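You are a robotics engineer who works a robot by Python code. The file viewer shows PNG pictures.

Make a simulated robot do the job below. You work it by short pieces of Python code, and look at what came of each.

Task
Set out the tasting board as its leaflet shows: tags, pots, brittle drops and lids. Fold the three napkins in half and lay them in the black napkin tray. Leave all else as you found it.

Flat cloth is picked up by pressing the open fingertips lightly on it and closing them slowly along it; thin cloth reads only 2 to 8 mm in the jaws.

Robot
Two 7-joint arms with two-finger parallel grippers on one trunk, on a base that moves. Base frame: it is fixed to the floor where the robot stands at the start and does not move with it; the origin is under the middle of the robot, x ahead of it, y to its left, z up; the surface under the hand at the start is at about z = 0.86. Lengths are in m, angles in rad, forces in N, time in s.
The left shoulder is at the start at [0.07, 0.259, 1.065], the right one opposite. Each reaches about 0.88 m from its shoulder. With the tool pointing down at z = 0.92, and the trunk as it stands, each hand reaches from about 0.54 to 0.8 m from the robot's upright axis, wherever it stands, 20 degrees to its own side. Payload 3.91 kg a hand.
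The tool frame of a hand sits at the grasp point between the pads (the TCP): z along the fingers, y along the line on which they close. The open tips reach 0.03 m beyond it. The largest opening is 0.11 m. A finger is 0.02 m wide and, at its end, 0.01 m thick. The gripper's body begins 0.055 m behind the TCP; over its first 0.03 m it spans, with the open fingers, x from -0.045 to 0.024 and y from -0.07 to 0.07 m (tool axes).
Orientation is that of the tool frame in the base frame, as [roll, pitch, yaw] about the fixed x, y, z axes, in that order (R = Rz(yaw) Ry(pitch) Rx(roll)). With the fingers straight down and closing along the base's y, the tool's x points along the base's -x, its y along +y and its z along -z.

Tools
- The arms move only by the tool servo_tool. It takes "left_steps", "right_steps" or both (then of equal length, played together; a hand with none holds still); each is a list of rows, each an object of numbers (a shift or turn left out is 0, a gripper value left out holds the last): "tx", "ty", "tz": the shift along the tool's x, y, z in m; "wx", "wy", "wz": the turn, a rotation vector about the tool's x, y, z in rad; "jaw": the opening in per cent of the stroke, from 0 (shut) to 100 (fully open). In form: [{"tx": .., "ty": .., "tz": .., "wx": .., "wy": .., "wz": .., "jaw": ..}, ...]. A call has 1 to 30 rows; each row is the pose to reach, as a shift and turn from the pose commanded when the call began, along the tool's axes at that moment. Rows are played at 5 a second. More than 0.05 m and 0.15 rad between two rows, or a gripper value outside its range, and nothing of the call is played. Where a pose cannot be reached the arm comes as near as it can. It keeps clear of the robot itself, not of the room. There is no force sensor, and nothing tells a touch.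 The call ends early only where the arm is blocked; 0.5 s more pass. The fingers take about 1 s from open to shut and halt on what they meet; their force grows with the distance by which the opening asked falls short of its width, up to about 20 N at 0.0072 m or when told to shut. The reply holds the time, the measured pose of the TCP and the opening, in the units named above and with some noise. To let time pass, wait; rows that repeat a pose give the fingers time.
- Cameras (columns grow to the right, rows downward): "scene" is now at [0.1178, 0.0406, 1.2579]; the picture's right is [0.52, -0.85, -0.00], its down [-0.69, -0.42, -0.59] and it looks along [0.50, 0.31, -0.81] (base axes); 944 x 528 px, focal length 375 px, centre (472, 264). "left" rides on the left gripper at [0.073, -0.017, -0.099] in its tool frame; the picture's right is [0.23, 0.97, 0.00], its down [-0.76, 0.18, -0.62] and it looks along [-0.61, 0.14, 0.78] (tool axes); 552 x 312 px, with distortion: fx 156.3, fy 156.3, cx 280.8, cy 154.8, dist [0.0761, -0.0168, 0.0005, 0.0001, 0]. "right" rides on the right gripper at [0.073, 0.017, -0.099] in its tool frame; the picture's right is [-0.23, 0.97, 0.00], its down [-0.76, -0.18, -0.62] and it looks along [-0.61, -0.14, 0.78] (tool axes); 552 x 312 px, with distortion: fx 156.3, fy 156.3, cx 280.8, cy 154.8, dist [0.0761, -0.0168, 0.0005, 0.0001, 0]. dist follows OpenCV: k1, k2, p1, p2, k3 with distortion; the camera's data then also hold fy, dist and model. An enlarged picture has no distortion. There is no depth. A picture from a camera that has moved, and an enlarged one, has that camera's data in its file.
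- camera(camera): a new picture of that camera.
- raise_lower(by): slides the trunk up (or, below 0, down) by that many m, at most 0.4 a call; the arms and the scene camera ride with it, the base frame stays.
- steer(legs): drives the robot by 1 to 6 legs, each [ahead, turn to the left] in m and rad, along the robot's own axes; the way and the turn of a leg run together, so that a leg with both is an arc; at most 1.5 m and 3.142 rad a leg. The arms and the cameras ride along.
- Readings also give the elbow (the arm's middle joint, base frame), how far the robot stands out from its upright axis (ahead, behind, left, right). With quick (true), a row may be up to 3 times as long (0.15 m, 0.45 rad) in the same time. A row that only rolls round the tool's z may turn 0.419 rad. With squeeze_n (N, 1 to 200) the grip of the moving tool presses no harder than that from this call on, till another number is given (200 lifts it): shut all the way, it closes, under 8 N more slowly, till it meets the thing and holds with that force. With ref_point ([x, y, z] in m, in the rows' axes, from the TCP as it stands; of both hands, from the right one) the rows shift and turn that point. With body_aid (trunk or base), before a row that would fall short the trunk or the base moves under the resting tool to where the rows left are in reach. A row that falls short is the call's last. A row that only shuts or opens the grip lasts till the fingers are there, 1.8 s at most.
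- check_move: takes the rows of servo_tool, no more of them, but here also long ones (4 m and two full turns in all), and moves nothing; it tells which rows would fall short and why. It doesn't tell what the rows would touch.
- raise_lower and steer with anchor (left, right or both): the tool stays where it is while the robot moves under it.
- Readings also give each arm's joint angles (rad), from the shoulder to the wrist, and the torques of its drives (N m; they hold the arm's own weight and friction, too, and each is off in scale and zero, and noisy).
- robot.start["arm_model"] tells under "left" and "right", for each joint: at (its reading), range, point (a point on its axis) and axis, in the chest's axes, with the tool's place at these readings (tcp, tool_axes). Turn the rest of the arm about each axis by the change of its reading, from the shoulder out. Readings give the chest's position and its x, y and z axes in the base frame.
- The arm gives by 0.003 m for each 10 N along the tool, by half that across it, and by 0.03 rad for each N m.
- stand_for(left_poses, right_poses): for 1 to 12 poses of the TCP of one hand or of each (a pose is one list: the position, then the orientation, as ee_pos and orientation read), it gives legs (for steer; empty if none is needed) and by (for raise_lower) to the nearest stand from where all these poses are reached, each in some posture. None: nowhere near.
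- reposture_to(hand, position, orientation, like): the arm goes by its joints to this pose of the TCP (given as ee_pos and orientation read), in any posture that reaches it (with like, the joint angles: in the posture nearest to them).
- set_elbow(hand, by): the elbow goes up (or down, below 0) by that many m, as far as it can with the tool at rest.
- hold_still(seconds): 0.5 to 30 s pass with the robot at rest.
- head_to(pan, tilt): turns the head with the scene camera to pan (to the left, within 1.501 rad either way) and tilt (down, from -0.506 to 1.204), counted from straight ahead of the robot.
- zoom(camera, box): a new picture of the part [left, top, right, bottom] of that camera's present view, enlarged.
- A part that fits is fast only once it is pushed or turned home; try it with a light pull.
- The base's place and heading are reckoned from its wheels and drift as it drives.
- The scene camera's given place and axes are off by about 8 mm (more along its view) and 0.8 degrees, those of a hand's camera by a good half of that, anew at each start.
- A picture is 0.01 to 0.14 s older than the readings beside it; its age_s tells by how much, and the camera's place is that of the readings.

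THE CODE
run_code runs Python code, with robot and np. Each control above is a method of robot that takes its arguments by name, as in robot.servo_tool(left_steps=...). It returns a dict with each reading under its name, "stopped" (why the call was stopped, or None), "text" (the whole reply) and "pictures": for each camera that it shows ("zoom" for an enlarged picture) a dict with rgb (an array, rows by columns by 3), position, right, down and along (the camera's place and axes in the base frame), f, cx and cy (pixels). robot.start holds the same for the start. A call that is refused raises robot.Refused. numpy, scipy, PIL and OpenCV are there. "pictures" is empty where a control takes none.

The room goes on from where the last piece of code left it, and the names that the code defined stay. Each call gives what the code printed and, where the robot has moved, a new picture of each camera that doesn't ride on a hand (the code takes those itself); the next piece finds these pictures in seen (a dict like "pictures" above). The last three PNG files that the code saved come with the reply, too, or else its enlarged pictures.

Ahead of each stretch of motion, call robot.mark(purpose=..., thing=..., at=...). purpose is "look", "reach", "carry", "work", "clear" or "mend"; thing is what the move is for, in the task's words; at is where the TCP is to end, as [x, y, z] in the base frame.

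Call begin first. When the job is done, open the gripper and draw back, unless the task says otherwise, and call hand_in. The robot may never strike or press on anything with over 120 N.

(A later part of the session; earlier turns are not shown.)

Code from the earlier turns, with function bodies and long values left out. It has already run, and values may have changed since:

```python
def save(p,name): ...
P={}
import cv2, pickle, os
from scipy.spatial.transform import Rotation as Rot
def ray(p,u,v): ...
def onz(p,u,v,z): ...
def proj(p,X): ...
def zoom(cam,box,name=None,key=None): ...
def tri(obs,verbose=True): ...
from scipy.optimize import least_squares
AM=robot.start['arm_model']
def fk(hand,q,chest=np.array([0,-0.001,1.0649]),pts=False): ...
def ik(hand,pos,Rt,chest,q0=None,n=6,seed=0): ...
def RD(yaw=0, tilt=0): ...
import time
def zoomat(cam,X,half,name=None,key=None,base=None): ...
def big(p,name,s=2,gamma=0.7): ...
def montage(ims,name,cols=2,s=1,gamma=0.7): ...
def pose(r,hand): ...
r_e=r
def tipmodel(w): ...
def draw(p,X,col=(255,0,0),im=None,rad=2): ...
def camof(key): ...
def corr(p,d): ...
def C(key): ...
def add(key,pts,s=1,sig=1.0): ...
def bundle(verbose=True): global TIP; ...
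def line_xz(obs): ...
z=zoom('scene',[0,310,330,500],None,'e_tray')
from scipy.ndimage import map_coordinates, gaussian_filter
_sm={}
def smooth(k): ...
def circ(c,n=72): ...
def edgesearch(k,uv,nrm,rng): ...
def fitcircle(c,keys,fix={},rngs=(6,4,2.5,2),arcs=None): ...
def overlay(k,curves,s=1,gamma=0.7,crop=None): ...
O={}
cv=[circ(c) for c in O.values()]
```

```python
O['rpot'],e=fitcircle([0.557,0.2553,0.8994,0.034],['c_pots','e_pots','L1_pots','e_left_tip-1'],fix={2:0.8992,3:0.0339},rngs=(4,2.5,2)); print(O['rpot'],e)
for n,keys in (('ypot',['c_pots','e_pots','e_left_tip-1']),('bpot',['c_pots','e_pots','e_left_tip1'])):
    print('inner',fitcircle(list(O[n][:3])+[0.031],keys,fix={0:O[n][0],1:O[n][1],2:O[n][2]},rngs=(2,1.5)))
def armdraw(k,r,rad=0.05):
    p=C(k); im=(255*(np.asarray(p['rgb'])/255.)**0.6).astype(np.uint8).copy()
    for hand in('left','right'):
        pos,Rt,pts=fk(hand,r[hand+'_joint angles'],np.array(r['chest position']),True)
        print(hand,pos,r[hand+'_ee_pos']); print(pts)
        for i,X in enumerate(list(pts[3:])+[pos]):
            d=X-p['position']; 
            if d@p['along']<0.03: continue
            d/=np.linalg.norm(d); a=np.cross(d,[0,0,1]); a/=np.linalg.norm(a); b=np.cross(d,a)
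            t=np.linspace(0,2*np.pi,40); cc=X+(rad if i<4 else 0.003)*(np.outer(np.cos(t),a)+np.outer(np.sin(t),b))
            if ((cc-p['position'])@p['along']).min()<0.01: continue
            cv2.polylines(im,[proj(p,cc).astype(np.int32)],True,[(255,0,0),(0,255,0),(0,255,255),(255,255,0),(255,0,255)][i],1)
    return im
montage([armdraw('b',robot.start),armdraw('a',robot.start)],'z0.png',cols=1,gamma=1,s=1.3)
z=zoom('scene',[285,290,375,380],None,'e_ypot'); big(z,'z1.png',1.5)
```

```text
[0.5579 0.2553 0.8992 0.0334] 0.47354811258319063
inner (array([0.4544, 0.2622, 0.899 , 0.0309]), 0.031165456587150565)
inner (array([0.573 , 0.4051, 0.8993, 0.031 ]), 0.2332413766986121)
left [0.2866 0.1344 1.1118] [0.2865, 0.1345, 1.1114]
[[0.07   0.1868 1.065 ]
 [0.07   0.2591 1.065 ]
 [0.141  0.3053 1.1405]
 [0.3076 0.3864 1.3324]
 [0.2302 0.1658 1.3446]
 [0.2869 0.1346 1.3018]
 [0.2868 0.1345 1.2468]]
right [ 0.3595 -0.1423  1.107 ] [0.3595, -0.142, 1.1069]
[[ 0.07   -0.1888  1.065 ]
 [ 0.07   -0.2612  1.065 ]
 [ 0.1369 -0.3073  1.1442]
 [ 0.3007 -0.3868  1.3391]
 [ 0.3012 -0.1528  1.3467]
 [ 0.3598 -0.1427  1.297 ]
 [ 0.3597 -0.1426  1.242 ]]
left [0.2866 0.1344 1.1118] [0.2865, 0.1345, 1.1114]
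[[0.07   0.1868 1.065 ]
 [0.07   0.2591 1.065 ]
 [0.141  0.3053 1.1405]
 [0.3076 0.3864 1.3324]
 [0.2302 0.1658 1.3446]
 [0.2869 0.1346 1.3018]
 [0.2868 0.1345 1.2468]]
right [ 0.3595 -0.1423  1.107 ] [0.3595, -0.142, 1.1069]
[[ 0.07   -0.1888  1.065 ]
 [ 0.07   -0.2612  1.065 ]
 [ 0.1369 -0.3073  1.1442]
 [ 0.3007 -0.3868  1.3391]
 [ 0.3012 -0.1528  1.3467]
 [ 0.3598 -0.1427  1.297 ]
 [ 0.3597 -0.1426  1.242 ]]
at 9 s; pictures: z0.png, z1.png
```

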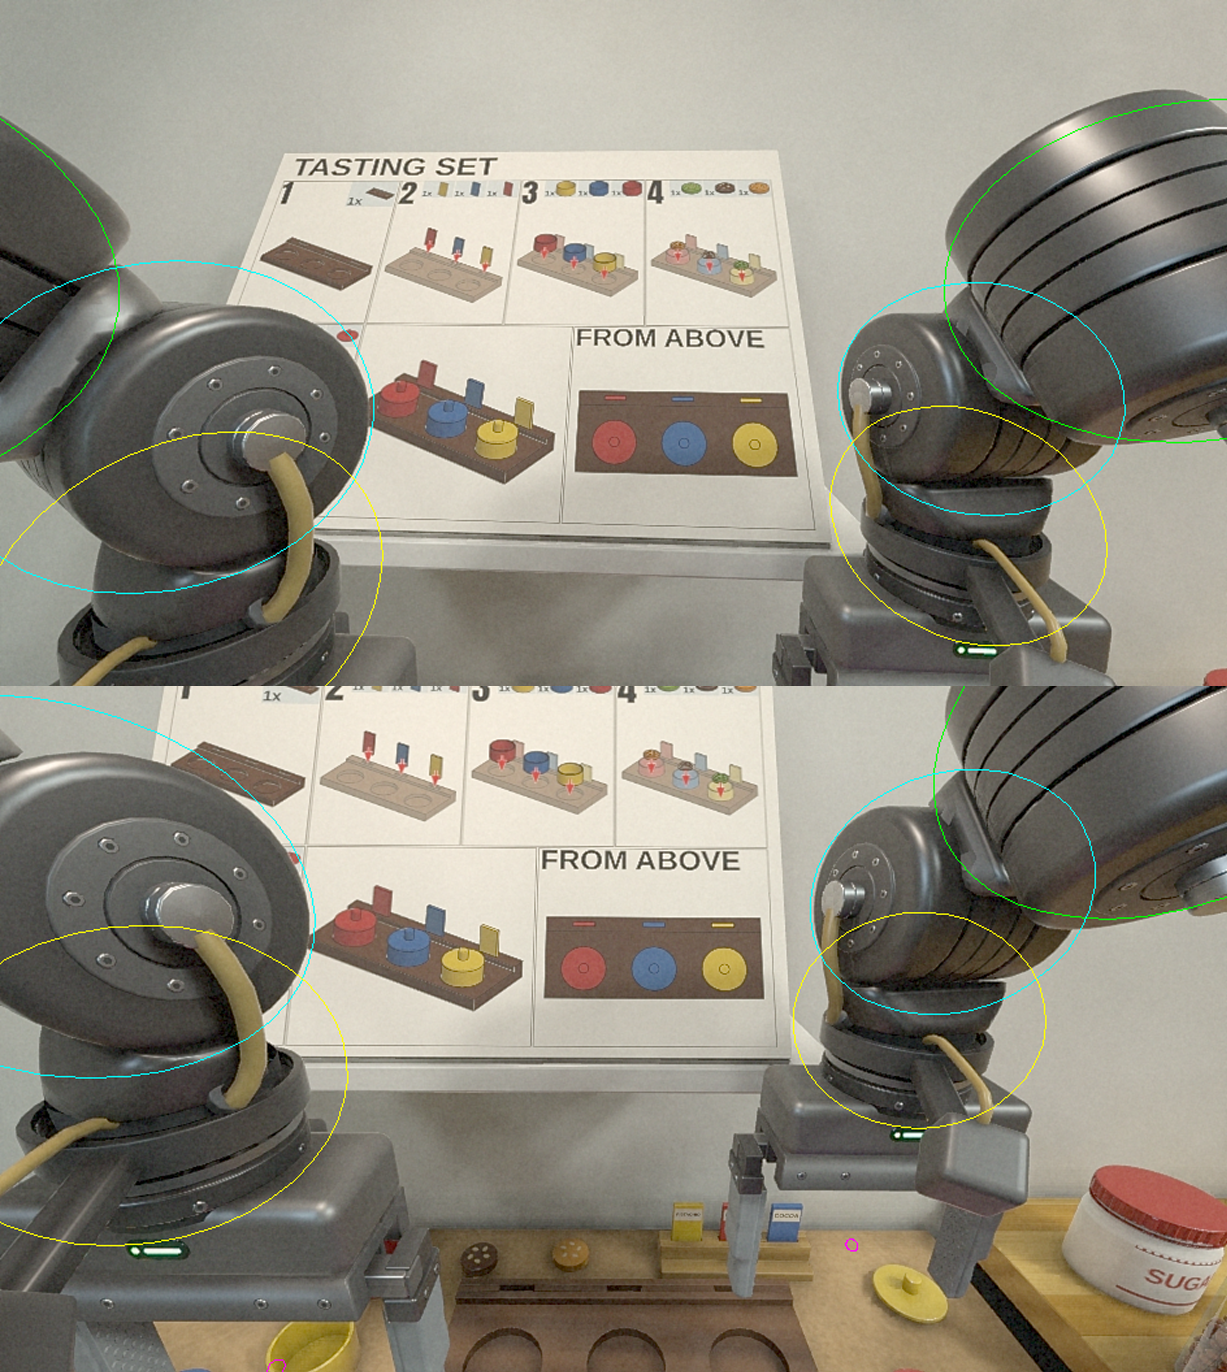

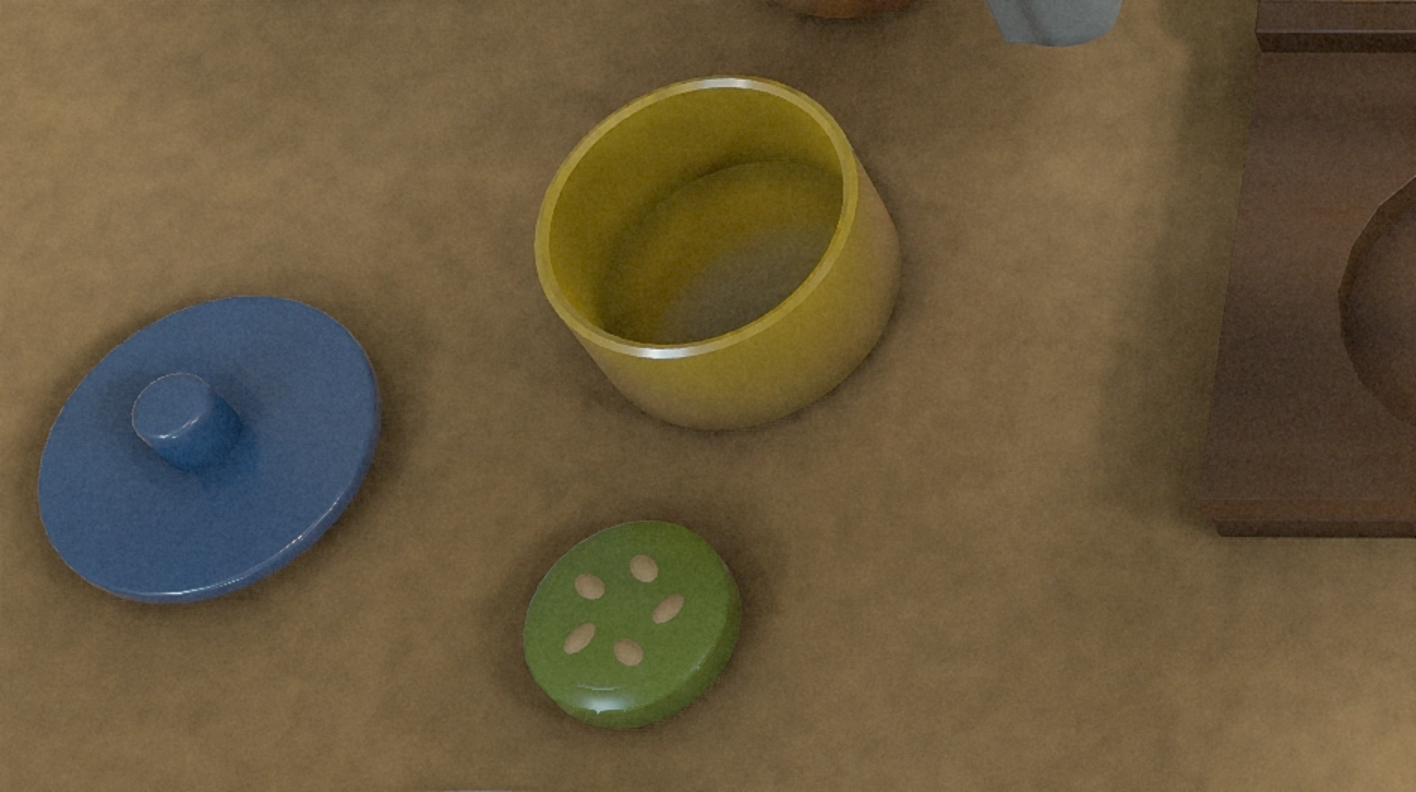

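```python
print('shelf right',onz(C('e_tags'),773,107,1.19),'shelf left',onz(C('d'),42,64,1.19),onz(C('d'),58,84,1.173))
def onx(p,u,v,x):
    d=ray(p,u,v); o=np.array(p['position']); return o+d*(x-o[0])/d[0]
print('bracket',[onx(C('s'),u,v,0.63) for u,v in((881,73),(899,78),(921,56),(895,48))],onx(C('c'),570,4,0.63))
print('counter right',tri([(C('c'),752,152),(C('d'),727,187),(C('e'),661,255)]), onz(C('e'),731,497,0.86),onz(C('e'),660,255,0.86))
def boxd(X,lo,hi):
    return np.linalg.norm(np.maximum(np.maximum(lo-X,X-hi),0),axis=-1)+np.minimum(np.max(np.maximum(lo-X,X-hi),axis=-1),0)
SH=(np.array([0.417,-0.155,1.173]),np.array([0.7,0.36,1.6]))
def spheres(hand,q,chest):
    pos,Rt,pts=fk(hand,q,chest,True); S=[]
    for a,b,r0,r1,n in((pts[1],pts[3],0.065,0.06,6),(pts[3],pts[4],0.06,0.057,6),(pts[4],pts[5],0.057,0.05,3),(pts[5],pts[6],0.05,0.043,3)):
        for t in np.linspace(0,1,n): S.append(np.r_[a+(b-a)*t,r0+(r1-r0)*t])
    for x in(-0.035,0.014):
        for y in(-0.06,0.06):
            for z in(-0.065,-0.115): S.append(np.r_[pos+Rt@[x,y,z],0.012])
    S.append(np.r_[pos+Rt@[0.078,-0.017 if hand=='left' else 0.017,-0.106],0.024])
    return np.array(S)
def clear(hand,q,chest):
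    S=spheres(hand,q,chest); X=S[:,:3]; r=S[:,3]
    return dict(shelf=(boxd(X,*SH)-r).min(),wall=(0.63-X[:,0]-r).min(),table=(X[:,2]-r-0.90).min())
# fast FK with jacobian
AX={h:np.array(AM[h]['axis'])/np.linalg.norm(AM[h]['axis'],axis=1)[:,None] for h in AM}
def rv(a,t):
    K=np.array([[0,-a[2],a[1]],[a[2],0,-a[0]],[-a[1],a[0],0]]); return np.eye(3)+np.sin(t)*K+(1-np.cos(t))*K@K
def fkj(hand,q,chest):
    m=AM[hand]; R=np.eye(3); t=np.zeros(3); ps=[];As=[]
    for i in range(7):
        p=np.array(m['point'][i]); a=AX[hand][i]; ps.append(R@p+t+chest); As.append(R@a)
        Ri=rv(a,q[i]-m['at'][i]); t=t+R@(p-Ri@p); R=R@Ri
    pos=R@np.array(m['tcp'])+t+chest; Rt=R@np.array(m['tool_axes']).T
    As=np.array(As); ps=np.array(ps)
    return pos,Rt,np.vstack([np.cross(As,pos-ps).T,As.T]),ps
def dls(hand,q,pos,Rt,chest,it=30,lim=True):
    lo,hi=np.array(AM[hand]['range']).T; q=np.array(q,float)
    for k in range(it):
        p,R,J,_=fkj(hand,q,chest); e=np.r_[pos-p,Rot.from_matrix(Rt@R.T).as_rotvec()]
        if np.abs(e).max()<1e-4: return q,True
        w=np.ones(7)
        for _ in range(3):
            Jw=J*w; dq=w*(Jw.T@np.linalg.solve(Jw@Jw.T+1e-5*np.eye(6),e))
            bad=((q>=hi)&(dq>0))|((q<=lo)&(dq<0))
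            if not bad.any() or not lim: break
            w[bad]=0
        dq*=min(1,0.3/(np.abs(dq).max()+1e-9)); q=q+dq
        if lim: q=np.clip(q,lo,hi)
    return q,False
def sols(hand,pos,Rt,chest,n=40,seed=0):
    lo,hi=np.array(AM[hand]['range']).T; rng=np.random.default_rng(seed); out=[]
    for k in range(n):
        q,ok=dls(hand,lo+(hi-lo)*rng.uniform(0.1,0.9,7),np.array(pos),Rt,chest,40)
        if ok: out.append(q)
    return out
def margin(hand,q):
    lo,hi=np.array(AM[hand]['range']).T; return np.minimum(q-lo,hi-q).min()
t0=time.time()
K=[('right',[0.575,-0.15,0.97],40),('right',[0.505,0.09,0.94],40),('left',[0.575,-0.15,0.97],40),('left',[0.505,0.09,0.94],40),('left',[0.44,-0.13,0.93],25),('left',[0.56,0.405,0.91],25),('left',[0.573,0.04,0.92],25),('left',[0.435,0.09,0.95],20),('right',[0.435,0.09,0.95],20),('right',[0.52,-0.327,0.9],20)]
for cz in(1.15,1.25,1.34):
    ch=np.array([0,-0.001,cz]); print('chest',cz)
    for hand,pos,t in K:
        S=sols(hand,pos,RD(0,np.radians(t)),ch,25)
        if not S: print(hand,pos,t,'none'); continue
        cs=[clear(hand,q,ch) for q in S]; sc=[min(c['shelf'],0.05)+min(margin(hand,q),0.3)*0.1 for c,q in zip(cs,S)]; i=int(np.argmax(sc))
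        print(hand,pos,t,len(S),np.round(S[i],2),'shelf %.3f (min %.3f) wall %.3f m %.2f'%(cs[i]['shelf'],min(c['shelf'] for c in cs),cs[i]['wall'],margin(hand,S[i])))
print(time.time()-t0)
```

```text
shelf right [ 0.4178 -0.1487  1.19  ] shelf left [0.4148 0.3213 1.19  ] [0.4168 0.3257 1.173 ]
bracket [array([ 0.63  , -0.1131,  1.0799]), array([ 0.63  , -0.1281,  1.0794]), array([ 0.63  , -0.1287,  1.0999]), array([ 0.63  , -0.1075,  1.1015])] [ 0.63   -0.1217  1.0784]
counter right (array([ 0.5731, -0.4077,  0.9192]), [6.6, 8.1, 13.5]) [ 0.1621 -0.4114  0.86  ] [ 0.6259 -0.4332  0.86  ]
chest 1.15
right [0.575, -0.15, 0.97] 40 2 [ 2.25  0.11 -2.49  2.09 -0.72 -0.42 -2.92] shelf -0.069 (min -0.069) wall 0.058 m 0.07
right [0.505, 0.09, 0.94] 40 1 [ 1.87 -0.34 -1.87  1.69 -1.46 -0.39 -2.65] shelf -0.048 (min -0.048) wall 0.128 m 0.00
left [0.575, -0.15, 0.97] 40 3 [ 0.91 -0.4  -0.78  1.41 -0.44 -1.87  1.27] shelf 0.007 (min 0.007) wall 0.058 m 0.00
left [0.505, 0.09, 0.94] 40 1 [ 1.91  0.09 -1.97  2.22 -1.46 -0.54 -2.54] shelf -0.075 (min -0.075) wall 0.128 m 0.01
left [0.44, -0.13, 0.93] 25 2 [ 1.85 -0.4  -1.76  1.62 -1.46 -0.15 -2.68] shelf -0.038 (min -0.038) wall 0.174 m 0.00
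left [0.56, 0.405, 0.91] 25 11 [ 1.92  1.   -2.08  1.91 -1.02 -0.23  2.42] shelf 0.002 (min -0.080) wall 0.054 m 0.44
left [0.573, 0.04, 0.92] 25 3 [ 2.17 -0.17 -2.49  1.78 -0.61 -0.   -2.85] shelf -0.083 (min -0.090) wall 0.041 m 0.07
left [0.435, 0.09, 0.95] 20 3 [ 2.48 -0.22 -2.56  2.29 -0.38 -0.12 -2.6 ] shelf 0.003 (min -0.073) wall 0.172 m 0.00
right [0.435, 0.09, 0.95] 20 2 [ 1.89 -0.28 -1.71  1.76 -1.45 -0.05 -2.68] shelf -0.052 (min -0.053) wall 0.161 m 0.02
right [0.52, -0.327, 0.9] 20 7 [ 1.92  0.84 -2.1   2.08 -1.1  -0.25  2.76] shelf 0.123 (min 0.120) wall 0.087 m 0.25
chest 1.25
right [0.575, -0.15, 0.97] 40 5 [ 0.46  0.16 -0.52  2.03  0.09 -1.74  0.46] shelf 0.007 (min -0.072) wall 0.058 m 0.26
right [0.505, 0.09, 0.94] 40 4 [ 1.09 -0.18 -1.86  1.56  1.47 -2.    0.43] shelf 0.042 (min -0.058) wall 0.128 m 0.00
left [0.575, -0.15, 0.97] 40 5 [ 0.88 -0.4  -1.29  1.16  1.19 -1.64  0.12] shelf 0.007 (min -0.080) wall 0.058 m 0.00
left [0.505, 0.09, 0.94] 40 4 [ 0.26 -0.38  0.03  2.09 -1.44 -1.9   1.24] shelf 0.044 (min -0.092) wall 0.128 m 0.03
left [0.44, -0.13, 0.93] 25 1 [ 0.72 -0.23 -1.32  1.66  0.54 -2.01  0.82] shelf 0.041 (min 0.041) wall 0.174 m 0.00
left [0.56, 0.405, 0.91] 25 17 [ 0.46 -0.06  0.57  1.85 -0.24 -1.85 -0.34] shelf 0.051 (min -0.093) wall 0.054 m 0.16
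left [0.573, 0.04, 0.92] 25 9 [ 0.62 -0.   -0.83  1.69  0.51 -1.85  0.32] shelf 0.031 (min -0.103) wall 0.041 m 0.16
left [0.435, 0.09, 0.95] 20 2 [ 1.65  0.15 -1.87  2.2  -1.46 -0.41 -2.64] shelf -0.091 (min -0.091) wall 0.122 m 0.01
right [0.435, 0.09, 0.95] 20 2 [ 1.63 -0.3  -1.81  1.68 -1.45 -0.29 -2.72] shelf -0.065 (min -0.065) wall 0.148 m 0.02
right [0.52, -0.327, 0.9] 20 5 [ 1.69  0.81 -2.16  1.97 -0.91 -0.42  2.64] shelf 0.131 (min 0.127) wall 0.087 m 0.36
chest 1.34
right [0.575, -0.15, 0.97] 40 7 [ 0.43  0.15 -0.81  1.82  1.12 -1.47 -0.3 ] shelf 0.007 (min -0.050) wall 0.058 m 0.35
right [0.505, 0.09, 0.94] 40 2 [ 1.27 -0.29 -1.87  1.37 -1.41 -0.93 -2.98] shelf -0.049 (min -0.049) wall 0.128 m 0.02
left [0.575, -0.15, 0.97] 40 6 [ 0.67 -0.4  -1.16  1.07  0.91 -1.34  0.3 ] shelf 0.007 (min -0.080) wall 0.058 m 0.00
left [0.505, 0.09, 0.94] 40 5 [ 0.11 -0.39 -0.43  1.89  1.36 -1.01 -1.14] shelf 0.044 (min -0.083) wall 0.128 m 0.01
left [0.44, -0.13, 0.93] 25 6 [ 0.71 -0.31 -1.63  1.31  1.46 -1.87  0.17] shelf 0.041 (min -0.036) wall 0.174 m 0.00
left [0.56, 0.405, 0.91] 25 11 [ 0.35 -0.06  0.56  1.69 -0.2  -1.58 -0.36] shelf 0.051 (min -0.103) wall 0.054 m 0.34
left [0.573, 0.04, 0.92] 25 6 [ 0.47 -0.03 -0.6   1.54 -0.27 -1.59  0.88] shelf 0.031 (min -0.106) wall 0.041 m 0.37
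left [0.435, 0.09, 0.95] 20 5 [ 0.62  0.32 -1.36  2.06  0.97 -1.97  0.43] shelf 0.015 (min -0.083) wall 0.172 m 0.04
right [0.435, 0.09, 0.95] 20 3 [ 0.76 -0.16 -1.58  1.56  1.24 -2.01  0.37] shelf 0.015 (min -0.058) wall 0.172 m 0.00
right [0.52, -0.327, 0.9] 20 8 [ 1.48  0.76 -2.19  1.81 -0.7  -0.5   2.49] shelf 0.138 (min -0.070) wall 0.087 m 0.37
6.096394300460815
at 9 s; pictures: none, as the robot has not moved
```

```python
SH=(np.array([0.417,-0.15,1.173]),np.array([0.7,0.328,1.6]))
def RT(tilt,yaw=0,top=True):
    R=RD(np.radians(yaw),np.radians(tilt))
    return R@np.diag([-1.,-1,1]) if top else R
def trace(hand,q,pos,Rt,chest,step=0.08,nmax=120):
    lo,hi=np.array(AM[hand]['range']).T; out=[q]
    for sg in(1,-1):
        qq=q.copy(); prev=None
        for k in range(nmax):
            J=fkj(hand,qq,chest)[2]; nv=np.linalg.svd(J)[2][-1]
            if prev is None: nv=nv*sg*np.sign(nv[np.abs(nv).argmax()])
            elif nv@prev<0: nv=-nv
            prev=nv; qq,ok=dls(hand,qq+step*nv,pos,Rt,chest,6,lim=False)
            if not ok or (qq<lo).any() or (qq>hi).any(): break
            if sg==1: out.append(qq)
            else: out.insert(0,qq)
    return out
def family(hand,pos,Rt,chest,n=14):
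    pos=np.array(pos,float); lo,hi=np.array(AM[hand]['range']).T; rng=np.random.default_rng(1); F=[]
    for k in range(n):
        q0=np.array([0.5,0,-0.7,1.5,0.3,-1.5,0])+rng.normal(size=7)*[0.3,0.2,0.5,0.3,0.7,0.2,2.2]
        q,ok=dls(hand,np.clip(q0,lo,hi),pos,Rt,chest,40)
        if ok and q[5]<-0.3 and all(np.abs(q-f).max()>0.12 for f in F): F+=trace(hand,q,pos,Rt,chest)
    return F
def best(hand,pos,Rt,chest,pr=True,tag=''):
    F=family(hand,pos,Rt,chest)
    F=[(q,clear(hand,q,chest)) for q in F]; G=[(q,c) for q,c in F if c['shelf']>0.005]
    if not G:
        if pr: print(tag,hand,pos,'none',len(F))
        return None
    q,c=max(G,key=lambda a:min(a[1]['shelf'],0.04)*5+min(margin(hand,a[0]),0.4))
    if pr: print(tag,hand,pos,f'{len(G)}/{len(F)}',np.round(q,2),'shelf %.3f wall %.3f m %.2f'%(c['shelf'],c['wall'],margin(hand,q)),'elbow',np.round(fkj(hand,q,chest)[3][3],2))
    return q
ch=np.array([0.0004,-0.0009,1.3394])
t0=time.time()
K=[('right',[0.565,-0.148,0.965],50),('right',[0.495,0.09,0.94],50),('left',[0.565,-0.148,0.965],50),('left',[0.495,0.09,0.94],50),
   ('left',[0.435,-0.13,0.90],35),('left',[0.56,0.405,0.89],35),('left',[0.573,0.04,0.89],25),('left',[0.435,0.09,0.93],25),('left',[0.435,-0.13,0.93],25),('right',[0.435,0.09,0.95],25),('right',[0.52,-0.327,0.9],25),('left',[0.36,0.27,0.89],25),('left',[0.40,0.37,0.89],25)]
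for hand,pos,t in K:
    for top in(True,False): best(hand,pos,RT(t,0,top),ch,tag=f'{t} {"top" if top else "bel"}')
print(time.time()-t0)
```

```text
50 top right [0.565, -0.148, 0.965] 53/76 [ 0.53  0.44 -1.14  1.92  0.65 -1.33 -2.6 ] shelf 0.036 wall 0.072 m 0.40 elbow [ 0.26 -0.4   1.04]
50 bel right [0.565, -0.148, 0.965] 57/74 [ 0.22  0.03 -0.61  1.89  0.96 -1.16 -0.4 ] shelf 0.036 wall 0.080 m 0.43 elbow [ 0.18 -0.25  0.98]
50 top right [0.495, 0.09, 0.94] 51/53 [ 0.87 -0.03 -1.66  1.59 -0.02 -1.62 -1.46] shelf 0.047 wall 0.142 m 0.37 elbow [ 0.36 -0.22  1.09]
50 bel right [0.495, 0.09, 0.94] 51/53 [ 0.87 -0.03 -1.66  1.59 -0.03 -1.62  1.69] shelf 0.047 wall 0.150 m 0.37 elbow [ 0.36 -0.22  1.09]
50 top left [0.565, -0.148, 0.965] 29/50 [ 0.86 -0.2  -1.51  1.26  0.24 -1.46 -1.87] shelf 0.036 wall 0.072 m 0.20 elbow [0.35 0.15 1.1 ]
50 bel left [0.565, -0.148, 0.965] 29/51 [ 0.85 -0.21 -1.51  1.26  0.27 -1.46  1.25] shelf 0.036 wall 0.080 m 0.20 elbow [0.35 0.15 1.1 ]
50 top left [0.495, 0.09, 0.94] 47/60 [ 0.87  0.43 -1.55  1.99 -0.55 -1.56 -1.05] shelf 0.034 wall 0.142 m 0.45 elbow [0.34 0.39 1.11]
50 bel left [0.495, 0.09, 0.94] 46/60 [ 0.87  0.43 -1.55  1.99 -0.53 -1.55  2.08] shelf 0.034 wall 0.150 m 0.45 elbow [0.34 0.39 1.11]
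35 top left [0.435, -0.13, 0.9] 49/49 [ 0.63 -0.13 -1.46  1.51  0.04 -1.64 -1.72] shelf 0.099 wall 0.168 m 0.27 elbow [0.29 0.18 1.04]
35 bel left [0.435, -0.13, 0.9] 49/49 [ 0.63 -0.13 -1.47  1.51  0.06 -1.64  1.41] shelf 0.098 wall 0.192 m 0.27 elbow [0.29 0.18 1.04]
35 top left [0.56, 0.405, 0.89] 98/121 [ 1.33  0.97 -2.11  1.7  -0.29 -0.57 -1.1 ] shelf 0.073 wall 0.043 m 0.46 elbow [0.3  0.56 1.27]
35 bel left [0.56, 0.405, 0.89] 102/119 [ 0.27  0.02  0.63  1.65 -0.85 -1.29  0.23] shelf 0.099 wall 0.067 m 0.42 elbow [0.19 0.28 0.98]
25 top left [0.573, 0.04, 0.89] 52/81 [ 0.59  0.03 -0.66  1.38 -0.97 -1.43 -1.53] shelf 0.043 wall 0.007 m 0.43 elbow [0.3  0.25 1.04]
25 bel left [0.573, 0.04, 0.89] 57/78 [ 0.46 -0.   -0.66  1.48 -0.23 -1.5   0.89] shelf 0.061 wall 0.041 m 0.40 elbow [0.26 0.24 1.01]
25 top left [0.435, 0.09, 0.93] 49/49 [ 0.23  0.21 -0.79  2.08 -0.02 -1.79 -2.31] shelf 0.044 wall 0.145 m 0.22 elbow [0.18 0.31 0.98]
25 bel left [0.435, 0.09, 0.93] 48/62 [ 0.24  0.21 -0.8   2.08  0.   -1.79  0.82] shelf 0.044 wall 0.179 m 0.22 elbow [0.18 0.32 0.98]
25 top left [0.435, -0.13, 0.93] 46/46 [ 0.55 -0.19 -1.27  1.54  0.26 -1.76 -2.13] shelf 0.044 wall 0.145 m 0.21 elbow [0.27 0.16 1.03]
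25 bel left [0.435, -0.13, 0.93] 46/48 [ 0.55 -0.19 -1.28  1.54  0.28 -1.76  1.  ] shelf 0.044 wall 0.179 m 0.21 elbow [0.27 0.16 1.03]
25 top right [0.435, 0.09, 0.95] 42/42 [ 0.49 -0.12 -1.13  1.71  0.   -1.84 -2.01] shelf 0.030 wall 0.145 m 0.16 elbow [ 0.26 -0.19  1.02]
25 bel right [0.435, 0.09, 0.95] 43/49 [ 0.5  -0.12 -1.14  1.71  0.03 -1.84  1.11] shelf 0.030 wall 0.179 m 0.16 elbow [ 0.26 -0.19  1.02]
25 top right [0.52, -0.327, 0.9] 40/40 [ 0.17 -0.    0.06  1.85  0.67 -1.59  2.42] shelf 0.124 wall 0.060 m 0.40 elbow [ 0.17 -0.26  0.97]
25 bel right [0.52, -0.327, 0.9] 46/46 [ 0.17  0.    0.05  1.85  0.68 -1.59 -0.73] shelf 0.124 wall 0.094 m 0.40 elbow [ 0.17 -0.26  0.97]
25 top left [0.36, 0.27, 0.89] 27/27 [ 0.03  0.6  -0.95  2.28  1.34 -1.55  2.88] shelf 0.126 wall 0.220 m 0.13 elbow [0.1  0.45 1.01]
25 bel left [0.36, 0.27, 0.89] 36/36 [-0.06  0.55 -0.8   2.28  1.19 -1.55 -0.26] shelf 0.126 wall 0.254 m 0.23 elbow [0.07 0.44 1.  ]
25 top left [0.4, 0.37, 0.89] 27/27 [-0.06 -0.06  0.24  2.13  0.84 -1.66  2.06] shelf 0.103 wall 0.180 m 0.35 elbow [0.08 0.25 0.96]
25 bel left [0.4, 0.37, 0.89] 27/27 [-0.06 -0.06  0.24  2.13  0.84 -1.66 -1.08] shelf 0.103 wall 0.214 m 0.35 elbow [0.08 0.25 0.96]
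2.2692105770111084
at 9 s; pictures: none, as the robot has not moved
```

```python
last=r_e
def sim_joint(hand,q0,q1,chest,n=21,pr=True):
    out=[]
    p0=fk(hand,q0,chest)[0]; p1=fk(hand,q1,chest)[0]
    for t in np.linspace(0,1,n):
        q=np.array(q0)*(1-t)+np.array(q1)*t; p,R,pts=fk(hand,q,chest,True); c=clear(hand,q,chest)
        tips=np.array([p+R@[0,s*0.065,z] for s in(-1,1) for z in (0.03,-0.02)]); ct=boxd(tips,*SH).min()-0.01
        u=np.clip((p-p0)@(p1-p0)/((p1-p0)@(p1-p0)),0,1); dev=np.linalg.norm(p-p0-u*(p1-p0))
        out.append((min(c['shelf'],ct),dev))
        if pr and int(round(t*(n-1)))%2==0: print('%.1f'%t,np.round(p,3),'z',np.round(R[:,2],2),'x',np.round(R[:,0],2),'elb',np.round(pts[3],2),'shelf %.3f tips %.3f table %.3f dev %.2f'%(c['shelf'],ct,c['table'],dev))
    out=np.array(out); return out[:,0].min(),out[:,1].max()
qr=np.array(last['right_joint angles']); ql=np.array(last['left_joint angles'])
for pos in([0.40,-0.25,1.0],[0.45,-0.2,1.0],[0.36,-0.3,1.05]):
    F=family('right',pos,RT(50,0,True),ch)
    for q in F[::5]: print(pos,np.round(q,2),np.round(sim_joint('right',qr,q,ch,pr=False),3),'m %.2f'%margin('right',q),np.round(fkj('right',q,ch)[3][3],2))
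```

```text
[0.4, -0.25, 1.0] [ 1.55  0.58 -2.57  2.5  -0.28 -1.64 -0.52] [-0.059  0.112] m 0.00 [ 0.4  -0.45  1.31]
[0.4, -0.25, 1.0] [ 1.39  0.74 -2.3   2.5  -0.41 -1.63 -0.66] [-0.059  0.113] m 0.02 [ 0.36 -0.5   1.27]
[0.4, -0.25, 1.0] [ 1.19  0.85 -2.01  2.5  -0.51 -1.61 -0.78] [-0.058  0.116] m 0.01 [ 0.32 -0.53  1.23]
[0.4, -0.25, 1.0] [ 0.97  0.91 -1.71  2.5  -0.6  -1.59 -0.88] [-0.063  0.122] m 0.01 [ 0.28 -0.54  1.19]
[0.4, -0.25, 1.0] [ 0.74  0.93 -1.41  2.51 -0.68 -1.57 -0.98] [-0.064  0.129] m 0.01 [ 0.24 -0.55  1.16]
[0.4, -0.25, 1.0] [ 0.52  0.9  -1.11  2.51 -0.76 -1.55 -1.09] [-0.068  0.137] m 0.01 [ 0.21 -0.54  1.12]
[0.4, -0.25, 1.0] [ 0.3   0.84 -0.82  2.51 -0.84 -1.52 -1.21] [-0.068  0.148] m 0.00 [ 0.17 -0.53  1.09]
[0.4, -0.25, 1.0] [-0.29 -0.13  0.18  2.5  -0.45 -1.31 -2.89] [-0.1    0.251] m 0.01 [-0.01 -0.22  0.97]
[0.4, -0.25, 1.0] [-0.26 -0.05  0.2   2.51 -0.7  -1.32 -2.59] [-0.107  0.233] m 0.01 [ 0.   -0.25  0.97]
[0.4, -0.25, 1.0] [-0.22  0.06  0.17  2.51 -0.9  -1.34 -2.28] [-0.108  0.214] m 0.00 [ 0.02 -0.29  0.96]
[0.4, -0.25, 1.0] [-0.26 -0.32 -0.01  2.5   0.58 -1.31  2.29] [-0.09   0.307] m 0.01 [ 0.01 -0.14  0.98]
[0.4, -0.25, 1.0] [-0.29 -0.26  0.02  2.5   0.32 -1.31  2.58] [-0.121  0.293] m 0.02 [-0.01 -0.16  0.98]
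[0.4, -0.25, 1.0] [-0.31 -0.22  0.07  2.49  0.05 -1.3   2.86] [-0.123  0.279] m 0.02 [-0.01 -0.18  0.98]
[0.45, -0.2, 1.0] [ 1.5   0.53 -2.54  2.36  0.43 -1.57 -1.21] [-0.075  0.151] m 0.03 [ 0.4  -0.44  1.29]
[0.45, -0.2, 1.0] [ 1.35  0.66 -2.27  2.36  0.22 -1.57 -1.26] [-0.08   0.146] m 0.15 [ 0.37 -0.47  1.25]
[0.45, -0.2, 1.0] [ 1.16  0.74 -1.98  2.36  0.03 -1.57 -1.31] [-0.083  0.146] m 0.15 [ 0.34 -0.5   1.21]
[0.45, -0.2, 1.0] [ 0.96  0.79 -1.69  2.36 -0.14 -1.57 -1.35] [-0.083  0.148] m 0.15 [ 0.3  -0.51  1.17]
[0.45, -0.2, 1.0] [ 0.75  0.78 -1.4   2.36 -0.31 -1.57 -1.39] [-0.087  0.153] m 0.15 [ 0.27 -0.51  1.13]
[0.45, -0.2, 1.0] [ 0.55  0.74 -1.11  2.36 -0.48 -1.57 -1.43] [-0.085  0.159] m 0.15 [ 0.24 -0.5   1.09]
[0.45, -0.2, 1.0] [ 0.37  0.65 -0.82  2.36 -0.67 -1.56 -1.47] [-0.084  0.168] m 0.15 [ 0.2  -0.47  1.05]
[0.45, -0.2, 1.0] [ 0.22  0.51 -0.55  2.37 -0.89 -1.55 -1.52] [-0.08  0.18] m 0.15 [ 0.17 -0.43  1.02]
[0.45, -0.2, 1.0] [ 0.12  0.34 -0.31  2.37 -1.12 -1.54 -1.56] [-0.081  0.192] m 0.14 [ 0.14 -0.38  0.99]
[0.45, -0.2, 1.0] [ 0.07  0.14 -0.08  2.37 -1.38 -1.53 -1.61] [-0.089  0.204] m 0.09 [ 0.13 -0.31  0.97]
at 9 s; pictures: none, as the robot has not moved
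```

```python
from scipy.spatial.transform import Slerp, RotationSpline
from scipy.interpolate import CubicSpline, PchipInterpolator
CMD={h:list(pose(last,h)) for h in('left','right')}
JAW={'left':100.,'right':100.}
def dense(hand,wps,start=None,rnd=0.3):
    # wps: list of (pos,R,jaw); polyline with rounded corners, densely sampled
    p0,R0,j0=start if start is not None else (CMD[hand][0],CMD[hand][1],JAW[hand])
    Ps=[np.array(p0,float)];Rs=[R0];Js=[j0]
    for w in wps:
        Ps.append(np.array(w[0],float) if w[0] is not None else Ps[-1]); Rs.append(w[1] if len(w)>1 and w[1] is not None else Rs[-1]); Js.append(w[2] if len(w)>2 and w[2] is not None else Js[-1])
    n=len(Ps)-1; s=np.linspace(0,n,60*n+1); Ps=np.array(Ps)
    X=np.stack([np.interp(s,np.arange(n+1),Ps[:,i]) for i in range(3)],1); J=np.interp(s,np.arange(n+1),Js)
    RR=Slerp(np.arange(n+1),Rot.from_matrix(np.array(Rs)))(s)
    for k in range(1,n):
        L0=np.linalg.norm(Ps[k]-Ps[k-1]);L1=np.linalg.norm(Ps[k+1]-Ps[k])
        if min(L0,L1)<1e-6 or rnd<=0: continue
        d=min(rnd*min(L0,L1),0.04); a=d/L0;b=d/L1
        m=(s>k-a)&(s<k+b); t=np.where(s[m]<k,0.5*(s[m]-(k-a))/a,0.5+0.5*(s[m]-k)/b)[:,None]
        A=Ps[k]+(Ps[k-1]-Ps[k])*a;B=Ps[k]+(Ps[k+1]-Ps[k])*b
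        X[m]=(1-t)**2*A+2*t*(1-t)*Ps[k]+t**2*B
    return X,RR,J
def sample(path,v=0.2,w=0.65,n=None,v0=None,v1=None,acc=0.5):
    X,RR,J=path
    dl=np.linalg.norm(np.diff(X,axis=0),axis=1); da=(RR[1:]*RR[:-1].inv()).magnitude(); dj=np.abs(np.diff(J))
    e=np.maximum(np.maximum(dl,da*v/w),dj*v/130)+1e-9; S=np.r_[0,np.cumsum(e)]; Sm=(S[1:]+S[:-1])/2
    v0=min(v,0.05) if v0 is None else v0; v1=min(v,0.03) if v1 is None else v1
    vv=np.minimum(v,np.minimum(np.sqrt(v0**2+2*acc*Sm),np.sqrt(v1**2+2*acc*0.6*(S[-1]-Sm))))
    T=np.r_[0,np.cumsum(e/vv)]
    n=max(1,int(np.ceil(T[-1]/0.2))) if n is None else n
    ts=np.linspace(0,T[-1],n+1)[1:]; idx=np.interp(ts,T,np.arange(len(T)))
    Xs=np.stack([np.interp(idx,np.arange(len(T)),X[:,i]) for i in range(3)],1)
    return list(zip(Xs,Slerp(np.arange(len(T)),RR)(np.clip(idx,0,len(T)-1)).as_matrix(),np.interp(idx,np.arange(len(T)),J)))
def torows(hand,poses,jaw=True):
    p0,R0=CMD[hand]; rows=[]
    for p,R,j in poses:
        t=R0.T@(p-p0); w=Rot.from_matrix(R0.T@R).as_rotvec()
        d=dict(tx=float(t[0]),ty=float(t[1]),tz=float(t[2]),wx=float(w[0]),wy=float(w[1]),wz=float(w[2]))
        if jaw: d['jaw']=float(np.clip(j,0,100))
        rows.append(d)
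    return rows
def chest(): return np.array(last['chest position'])
def simpath(hand,poses,q=None,pr=2,chs=None):
    q=np.array(last[hand+'_joint angles'] if q is None else q); chs=chest() if chs is None else chs; mn=dict(shelf=9,wall=9,table=9,m=9); allok=True
    for i,(p,R,j) in enumerate(poses):
        q,ok=dls(hand,q,p,R,chs); c=clear(hand,q,chs); c['m']=margin(hand,q); allok&=ok
        for k in mn: mn[k]=min(mn[k],c[k])
        if pr and (i%pr==0 or i==len(poses)-1): print(i,np.round(p,3),ok,np.round(q,2),'elb',np.round(fkj(hand,q,chs)[3][3],2),'shelf %.3f wall %.3f tab %.3f m %.2f'%(c['shelf'],c['wall'],c['table'],c['m']))
    return q,allok,{k:round(float(v),3) for k,v in mn.items()}
def status(r,hands=('left','right')):
    extra=[l for l in r['text'].split('\n') if not l.startswith(('time_s','left_','right_','trunk','robot x','stands','chest','head'))]
    print('t',r['time_s'],'stopped',r['stopped'],extra,'chest',r['chest position'])
    for h in hands:
        p,R=pose(r,h); q=np.array(r[h+'_joint angles']); c=clear(h,q,np.array(r['chest position']))
        print(h,p,'err',np.round((p-CMD[h][0])*1000,1),np.round(Rot.from_matrix(R@CMD[h][1].T).as_rotvec(),3),'w',r[h+'_gripper_width'],'q',np.round(q,2),'elb',r[h+'_elbow'],'shelf %.3f'%c['shelf'])
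def play(left=None,right=None,quiet=False,**kw):
    global last
    n=len(left if left is not None else right); k=0
    nch=int(np.ceil(n/30)); size=int(np.ceil(n/nch))
    while k<n:
        args={}
        for h,ps in(('left',left),('right',right)):
            if ps is not None:
                seg=ps[k:k+size]; usej=any(abs(j-JAW[h])>1e-6 for _,_,j in seg)
                args[h+'_steps']=torows(h,seg,usej)
        r=robot.servo_tool(**args,**kw); last=r; bad=False
        for h,ps in(('left',left),('right',right)):
            if ps is not None:
                p,R,j=ps[k:k+size][-1]; CMD[h]=[np.array(p),np.array(R)]; JAW[h]=float(j)
        k+=size
        if r['stopped'] or 'out of reach' in r['text'] or 'short' in r['text']: bad=True
        if bad or (k>=n and not quiet): status(r,[h for h,ps in(('left',left),('right',right)) if ps is not None])
        if bad: raise RuntimeError('fell short: '+str(r['stopped']))
    return r
def go(hand,wps,v=0.2,w=0.65,v1=None,rnd=0.3,quiet=False,**kw):
    ps=sample(dense(hand,wps,rnd=rnd),v=v,w=w,v1=v1)
    return play(**{hand:ps},quiet=quiet,**kw)
def chk(left=None,right=None):
    args={}
    for h,ps in(('left',left),('right',right)):
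        if ps is not None:
            st=int(np.ceil(len(ps)/30)); sub=ps[::-1][::st][::-1]; args[h+'_steps']=torows(h,sub,False)
    print(robot.check_move(**args)['text'])
def RZ(a): return Rot.from_euler('z',a,degrees=True).as_matrix()
def RY(t): return Rot.from_euler('y',-t,degrees=True).as_matrix()
R0=RD(0,0)
for sg in(1,-1):
    wps=[([0.32,-0.25,1.16],RY(5)@RZ(sg*60)@R0),([0.37,-0.27,1.02],RY(25)@RZ(sg*120)@R0),([0.47,-0.19,0.98],RY(50)@RZ(sg*180)@R0)]
    ps=sample(dense('right',wps)); print(sg,len(ps)); print(simpath('right',ps,pr=3))
```

```text
1 27
0 [ 0.357 -0.149  1.297] True [ 2.27  0.45 -1.55  2.31 -1.35  0.67 -2.84] elb [ 0.34 -0.4   1.57] shelf 0.011 wall 0.222 tab 0.374 m 0.12
3 [ 0.343 -0.188  1.244] False [ 2.05  0.44 -1.36  2.51 -1.47  0.56 -3.  ] elb [ 0.38 -0.39  1.51] shelf 0.041 wall 0.188 tab 0.374 m 0.00
6 [ 0.328 -0.228  1.19 ] False [ 1.95  0.18 -1.34  2.51 -1.47  0.4  -3.  ] elb [ 0.42 -0.3   1.48] shelf 0.032 wall 0.151 tab 0.359 m 0.00
9 [ 0.329 -0.252  1.138] False [ 2.06 -0.03 -1.98  2.51 -1.17 -0.1  -3.  ] elb [ 0.41 -0.22  1.51] shelf -0.005 wall 0.161 tab 0.245 m 0.00
12 [ 0.346 -0.26   1.088] False [ 1.79 -0.4  -2.57  2.51 -1.17 -0.97 -3.  ] elb [ 0.41 -0.1   1.39] shelf -0.053 wall 0.160 tab 0.112 m 0.00
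15 [ 0.364 -0.266  1.04 ] False [ 1.54 -0.4  -2.57  2.51 -1.47 -0.84 -3.  ] elb [ 0.41 -0.1   1.3 ] shelf -0.054 wall 0.159 tab 0.076 m 0.00
18 [ 0.392 -0.252  1.012] False [ 1.63 -0.4  -2.57  2.51 -1.47 -0.81 -3.  ] elb [ 0.41 -0.1   1.33] shelf -0.056 wall 0.157 tab 0.091 m 0.00
21 [ 0.426 -0.225  0.998] False [ 1.68 -0.4  -2.57  2.51 -1.47 -0.72 -3.  ] elb [ 0.41 -0.1   1.35] shelf -0.056 wall 0.157 tab 0.101 m 0.00
24 [ 0.459 -0.199  0.984] False [ 1.64 -0.4  -2.57  2.51 -1.47 -0.54 -3.  ] elb [ 0.41 -0.1   1.34] shelf -0.056 wall 0.157 tab 0.090 m 0.00
26 [ 0.47 -0.19  0.98] False [ 1.19 -0.4  -2.57  2.51 -1.47 -0.01 -3.  ] elb [ 0.38 -0.1   1.19] shelf -0.021 wall 0.192 tab 0.055 m 0.00
(array([ 1.1924, -0.4014, -2.5656,  2.5133, -1.4661, -0.0099, -3.002 ]), False, {'shelf': -0.056, 'wall': 0.14, 'table': 0.055, 'm': 0.0})
-1 27
0 [ 0.357 -0.149  1.297] True [ 2.27  0.45 -1.55  2.31 -1.35  0.67 -2.7 ] elb [ 0.34 -0.4   1.57] shelf 0.009 wall 0.222 tab 0.374 m 0.12
3 [ 0.343 -0.188  1.244] True [ 2.2   0.56 -1.59  2.51 -1.3   0.52 -2.24] elb [ 0.34 -0.44  1.54] shelf 0.007 wall 0.220 tab 0.374 m 0.00
6 [ 0.328 -0.228  1.19 ] False [ 2.62  0.33 -2.57  2.51 -0.56  0.2  -2.07] elb [ 0.27 -0.37  1.64] shelf 0.024 wall 0.196 tab 0.344 m 0.00
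9 [ 0.329 -0.252  1.137] False [ 2.39  0.44 -2.57  2.51 -0.68 -0.07 -1.78] elb [ 0.33 -0.41  1.58] shelf 0.045 wall 0.181 tab 0.279 m 0.00
12 [ 0.346 -0.26   1.088] False [ 2.16  0.51 -2.57  2.51 -0.73 -0.42 -1.47] elb [ 0.37 -0.43  1.51] shelf 0.030 wall 0.186 tab 0.209 m 0.00
15 [ 0.364 -0.266  1.04 ] False [ 1.94  0.48 -2.57  2.51 -0.81 -0.77 -1.04] elb [ 0.4  -0.42  1.44] shelf 0.042 wall 0.170 tab 0.148 m 0.00
18 [ 0.392 -0.252  1.012] False [ 1.82  0.38 -2.57  2.51 -0.9  -1.02 -0.52] elb [ 0.42 -0.39  1.4 ] shelf 0.050 wall 0.147 tab 0.119 m 0.00
21 [ 0.426 -0.225  0.998] True [ 1.71  0.17 -2.57  2.44 -1.21 -1.19  0.28] elb [ 0.45 -0.31  1.37] shelf 0.033 wall 0.124 tab 0.101 m 0.00
24 [ 0.459 -0.199  0.984] False [ 1.62  0.03 -2.57  2.26 -1.47 -1.21  0.91] elb [ 0.45 -0.26  1.33] shelf -0.006 wall 0.120 tab 0.085 m 0.00
26 [ 0.47 -0.19  0.98] False [ 1.6   0.   -2.57  2.18 -1.47 -1.2   1.01] elb [ 0.45 -0.24  1.33] shelf -0.019 wall 0.121 tab 0.081 m 0.00
(array([ 1.6031,  0.0015, -2.5656,  2.1818, -1.4661, -1.1978,  1.0096]), False, {'shelf': -0.019, 'wall': 0.12, 'table': 0.081, 'm': 0.0})
at 9 s; pictures: none, as the robot has not moved
```

```python
print('sugar lid',tri([(C('c'),910,116),(C('d'),859,170),(C('e'),762,256),(C('R1'),347/2,308/2)]))
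print('brown lid',tri([(C('e'),805,310),(C('R1'),272/2,246/2),(C('R0'),75/2,373/2)]))
print('left wall/table', onz(C('L1'),1012/2,22/2,0.86), onz(C('L1'),752/2,330/2,0.86),onz(C('L1'),795/2,280/2,0.0))
JARS=(np.array([0.3,-1.2,0.8]),np.array([0.7,-0.46,1.07]))
def fkbatch(hand,Q,chs):
    m=AM[hand]; n=len(Q); R=np.tile(np.eye(3),(n,1,1)); t=np.zeros((n,3)); out=[]
    for i in range(7):
        p=np.array(m['point'][i]); out.append(R@p+t+chs)
        Ri=Rot.from_rotvec(np.outer(Q[:,i]-m['at'][i],AX[hand][i])).as_matrix()
        t=t+np.einsum('nij,nj->ni',R,p-Ri@p); R=R@Ri
    return R@np.array(m['tcp'])+t+chs, R@np.array(m['tool_axes']).T, np.stack(out,1)
def sphb(hand,Q,chs):
    pos,Rt,pts=fkbatch(hand,Q,chs); X=[];r=[]
    for a,b,r0,r1,n in((1,3,0.065,0.06,5),(3,4,0.06,0.057,5),(4,5,0.057,0.05,2),(5,6,0.05,0.043,2)):
        for t in np.linspace(0,1,n+1)[1:]: X.append(pts[:,a]+(pts[:,b]-pts[:,a])*t); r.append(r0+(r1-r0)*t)
    loc=[([x,y,z],0.014) for x in(-0.035,0.014) for y in(-0.06,0.06) for z in(-0.065,-0.115)]+[([0.078,-0.017 if hand=='left' else 0.017,-0.106],0.026)]+[([0,s*0.06,z],0.012) for s in(-1,1) for z in(0.022,-0.02)]
    for l,rr in loc: X.append(pos+Rt@np.array(l)); r.append(rr)
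    return pos,Rt,np.stack(X,1),np.array(r)
def clb(hand,Q,chs,other=None):
    pos,Rt,X,r=sphb(hand,Q,chs)
    body=(chs+[-0.15,-0.17,-0.13],chs+[0.135,0.17,0.1]); head=(chs+[-0.05,-0.1,0.1],chs+[0.17,0.1,0.35])
    c=dict(shelf=(boxd(X,*SH)-r).min(1),wall=(0.63-X[...,0]-r).min(1),jars=(boxd(X,*JARS)-r).min(1),table=(X[...,2]-r-0.90).min(1),body=(np.minimum(boxd(X,*body),boxd(X,*head))-r)[:,5:].min(1),lw=(0.75-X[...,1]-r).min(1))
    if other is not None:
        Xo,ro=other; c['other']=(np.linalg.norm(X[:,:,None]-Xo[None,None],axis=-1)-r[None,:,None]-ro[None,None]).min((1,2))
    return pos,Rt,c
from scipy.optimize import minimize
def planvia(hand,q0,q1,chs,other=None,need=0.035,seeds=6):
    lo,hi=np.array(AM[hand]['range']).T; ts=np.linspace(0,1,15)[:,None]; rng=np.random.default_rng(0); res=[]
    def ev(v,det=False):
        cost=0; info=[]
        for k,(a,b) in enumerate(((q0,v),(v,q1))):
            Q=a*(1-ts)+b*ts; pos,Rt,c=clb(hand,Q,chs,other); d=pos[-1]-pos[0]
            u=np.clip((pos-pos[0])@d/(d@d+1e-9),0,1); dev=np.linalg.norm(pos-pos[0]-u[:,None]*d,axis=1); sink=min(pos[0,2],pos[-1,2])-pos[:,2]
            nd=need*np.ones(len(ts))
            if k==0: nd=np.minimum(need,0.008+ts[:,0]*0.1)
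            cost+=np.linalg.norm(np.diff(pos,axis=0),axis=1).sum()+0.1*np.linalg.norm(b-a)
            cost+=300*sum((np.minimum(x-(nd if n!='body' else 0.01),0)**2).sum() for n,x in c.items())+300*(np.maximum(dev-0.12,0)**2).sum()+300*(np.maximum(sink-0.02,0)**2).sum()
            info.append(({n:round(float(x[1:].min()),3) for n,x in c.items()},round(float(dev.max()),3),np.round(pos[-1],3)))
        return (cost,info) if det else cost
    for k in range(seeds):
        v=np.clip((q0+q1)/2+rng.normal(size=7)*0.4,lo+0.1,hi-0.1)
        s=minimize(ev,v,method='L-BFGS-B',bounds=list(zip(lo+0.08,hi-0.08)),options=dict(maxiter=50)); res.append((s.fun,s.x))
    f,v=min(res,key=lambda a:a[0]); return v,ev(v,True)
oL=sphb('left',ql[None],ch); oL=(oL[2][0],oL[3])
t0=time.time()
gp=[0.50,-0.17,0.975]
F=family('right',gp,RT(50,0,True),ch)
for q in F[::4]: print(np.round(q,2),'m %.2f'%margin('right',q),np.round(fkj('right',q,ch)[3][3],2),round(clear('right',q,ch)['shelf'],3))
qg=min(F,key=lambda q:np.abs(q-[0.7,0.6,-1.35,2.2,0.2,-1.5,-1.9]).sum())
v,info=planvia('right',qr,qg,ch,oL); print(qg,v,info,time.time()-t0)
```

```text
sugar lid (array([ 0.5117, -0.5154,  1.0107]), [4.2, 2.4, 2.4, 3.6])
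brown lid (array([ 0.3882, -0.5076,  1.0422]), [3.1, 1.9, 1.9])
left wall/table [0.0687 0.6642 0.86  ] [0.6029 0.6678 0.86  ] [0.8489 1.5323 0.    ]
[ 0.54  0.46 -0.81  2.12 -1.41 -1.52 -0.83] m 0.06 [ 0.27 -0.41  1.05] 0.033
[ 0.6   0.53 -0.95  2.13 -1.16 -1.5  -0.94] m 0.31 [ 0.28 -0.43  1.07] 0.038
[ 0.66  0.59 -1.09  2.14 -0.91 -1.49 -1.06] m 0.37 [ 0.28 -0.45  1.09] 0.042
[ 0.72  0.63 -1.22  2.15 -0.66 -1.48 -1.19] m 0.36 [ 0.29 -0.46  1.1 ] 0.047
[ 0.78  0.66 -1.37  2.15 -0.42 -1.48 -1.32] m 0.36 [ 0.3  -0.47  1.12] 0.05
[ 0.85  0.68 -1.51  2.16 -0.17 -1.48 -1.45] m 0.36 [ 0.31 -0.47  1.13] 0.05
[ 0.92  0.68 -1.66  2.16  0.07 -1.48 -1.57] m 0.36 [ 0.32 -0.47  1.15] 0.05
[ 0.99  0.67 -1.8   2.16  0.32 -1.48 -1.7 ] m 0.36 [ 0.33 -0.47  1.16] 0.05
[ 1.05  0.64 -1.94  2.15  0.56 -1.48 -1.83] m 0.36 [ 0.34 -0.46  1.17] 0.05
[ 1.11  0.59 -2.08  2.15  0.81 -1.49 -1.96] m 0.37 [ 0.36 -0.45  1.18] 0.05
[ 1.16  0.54 -2.21  2.14  1.06 -1.5  -2.09] m 0.35 [ 0.37 -0.43  1.19] 0.05
[ 1.22  0.47 -2.34  2.13  1.31 -1.51 -2.21] m 0.15 [ 0.39 -0.41  1.2 ] 0.05
[ 0.15  0.05 -0.69  2.12  1.41 -1.16  2.32] m 0.05 [ 0.15 -0.26  0.97] 0.05
[ 0.06 -0.1  -0.51  2.13  1.23 -1.12  2.24] m 0.23 [ 0.12 -0.21  0.97] 0.05
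[ 0.01 -0.26 -0.33  2.14  1.06 -1.09  2.16] m 0.14 [ 0.1  -0.15  0.98] 0.05
[ 0.9541  0.674  -1.7296  2.157   0.1934 -1.4776 -1.6395] [ 2.5861  2.0121 -2.4016  2.4333 -0.982   1.2914 -2.9043] (np.float64(1.7628515010626045), [({'shelf': -0.003, 'wall': 0.201, 'jars': 0.125, 'table': 0.246, 'body': 0.106, 'lw': 0.852, 'other': 0.165}, 0.077, array([ 0.191, -0.304,  1.237])), ({'shelf': 0.035, 'wall': 0.034, 'jars': 0.02, 'table': 0.049, 'body': 0.124, 'lw': 0.846, 'other': 0.256}, 0.112, array([ 0.5  , -0.17 ,  0.975]))]) 9.319143295288086
at 9 s; pictures: none, as the robot has not moved
```

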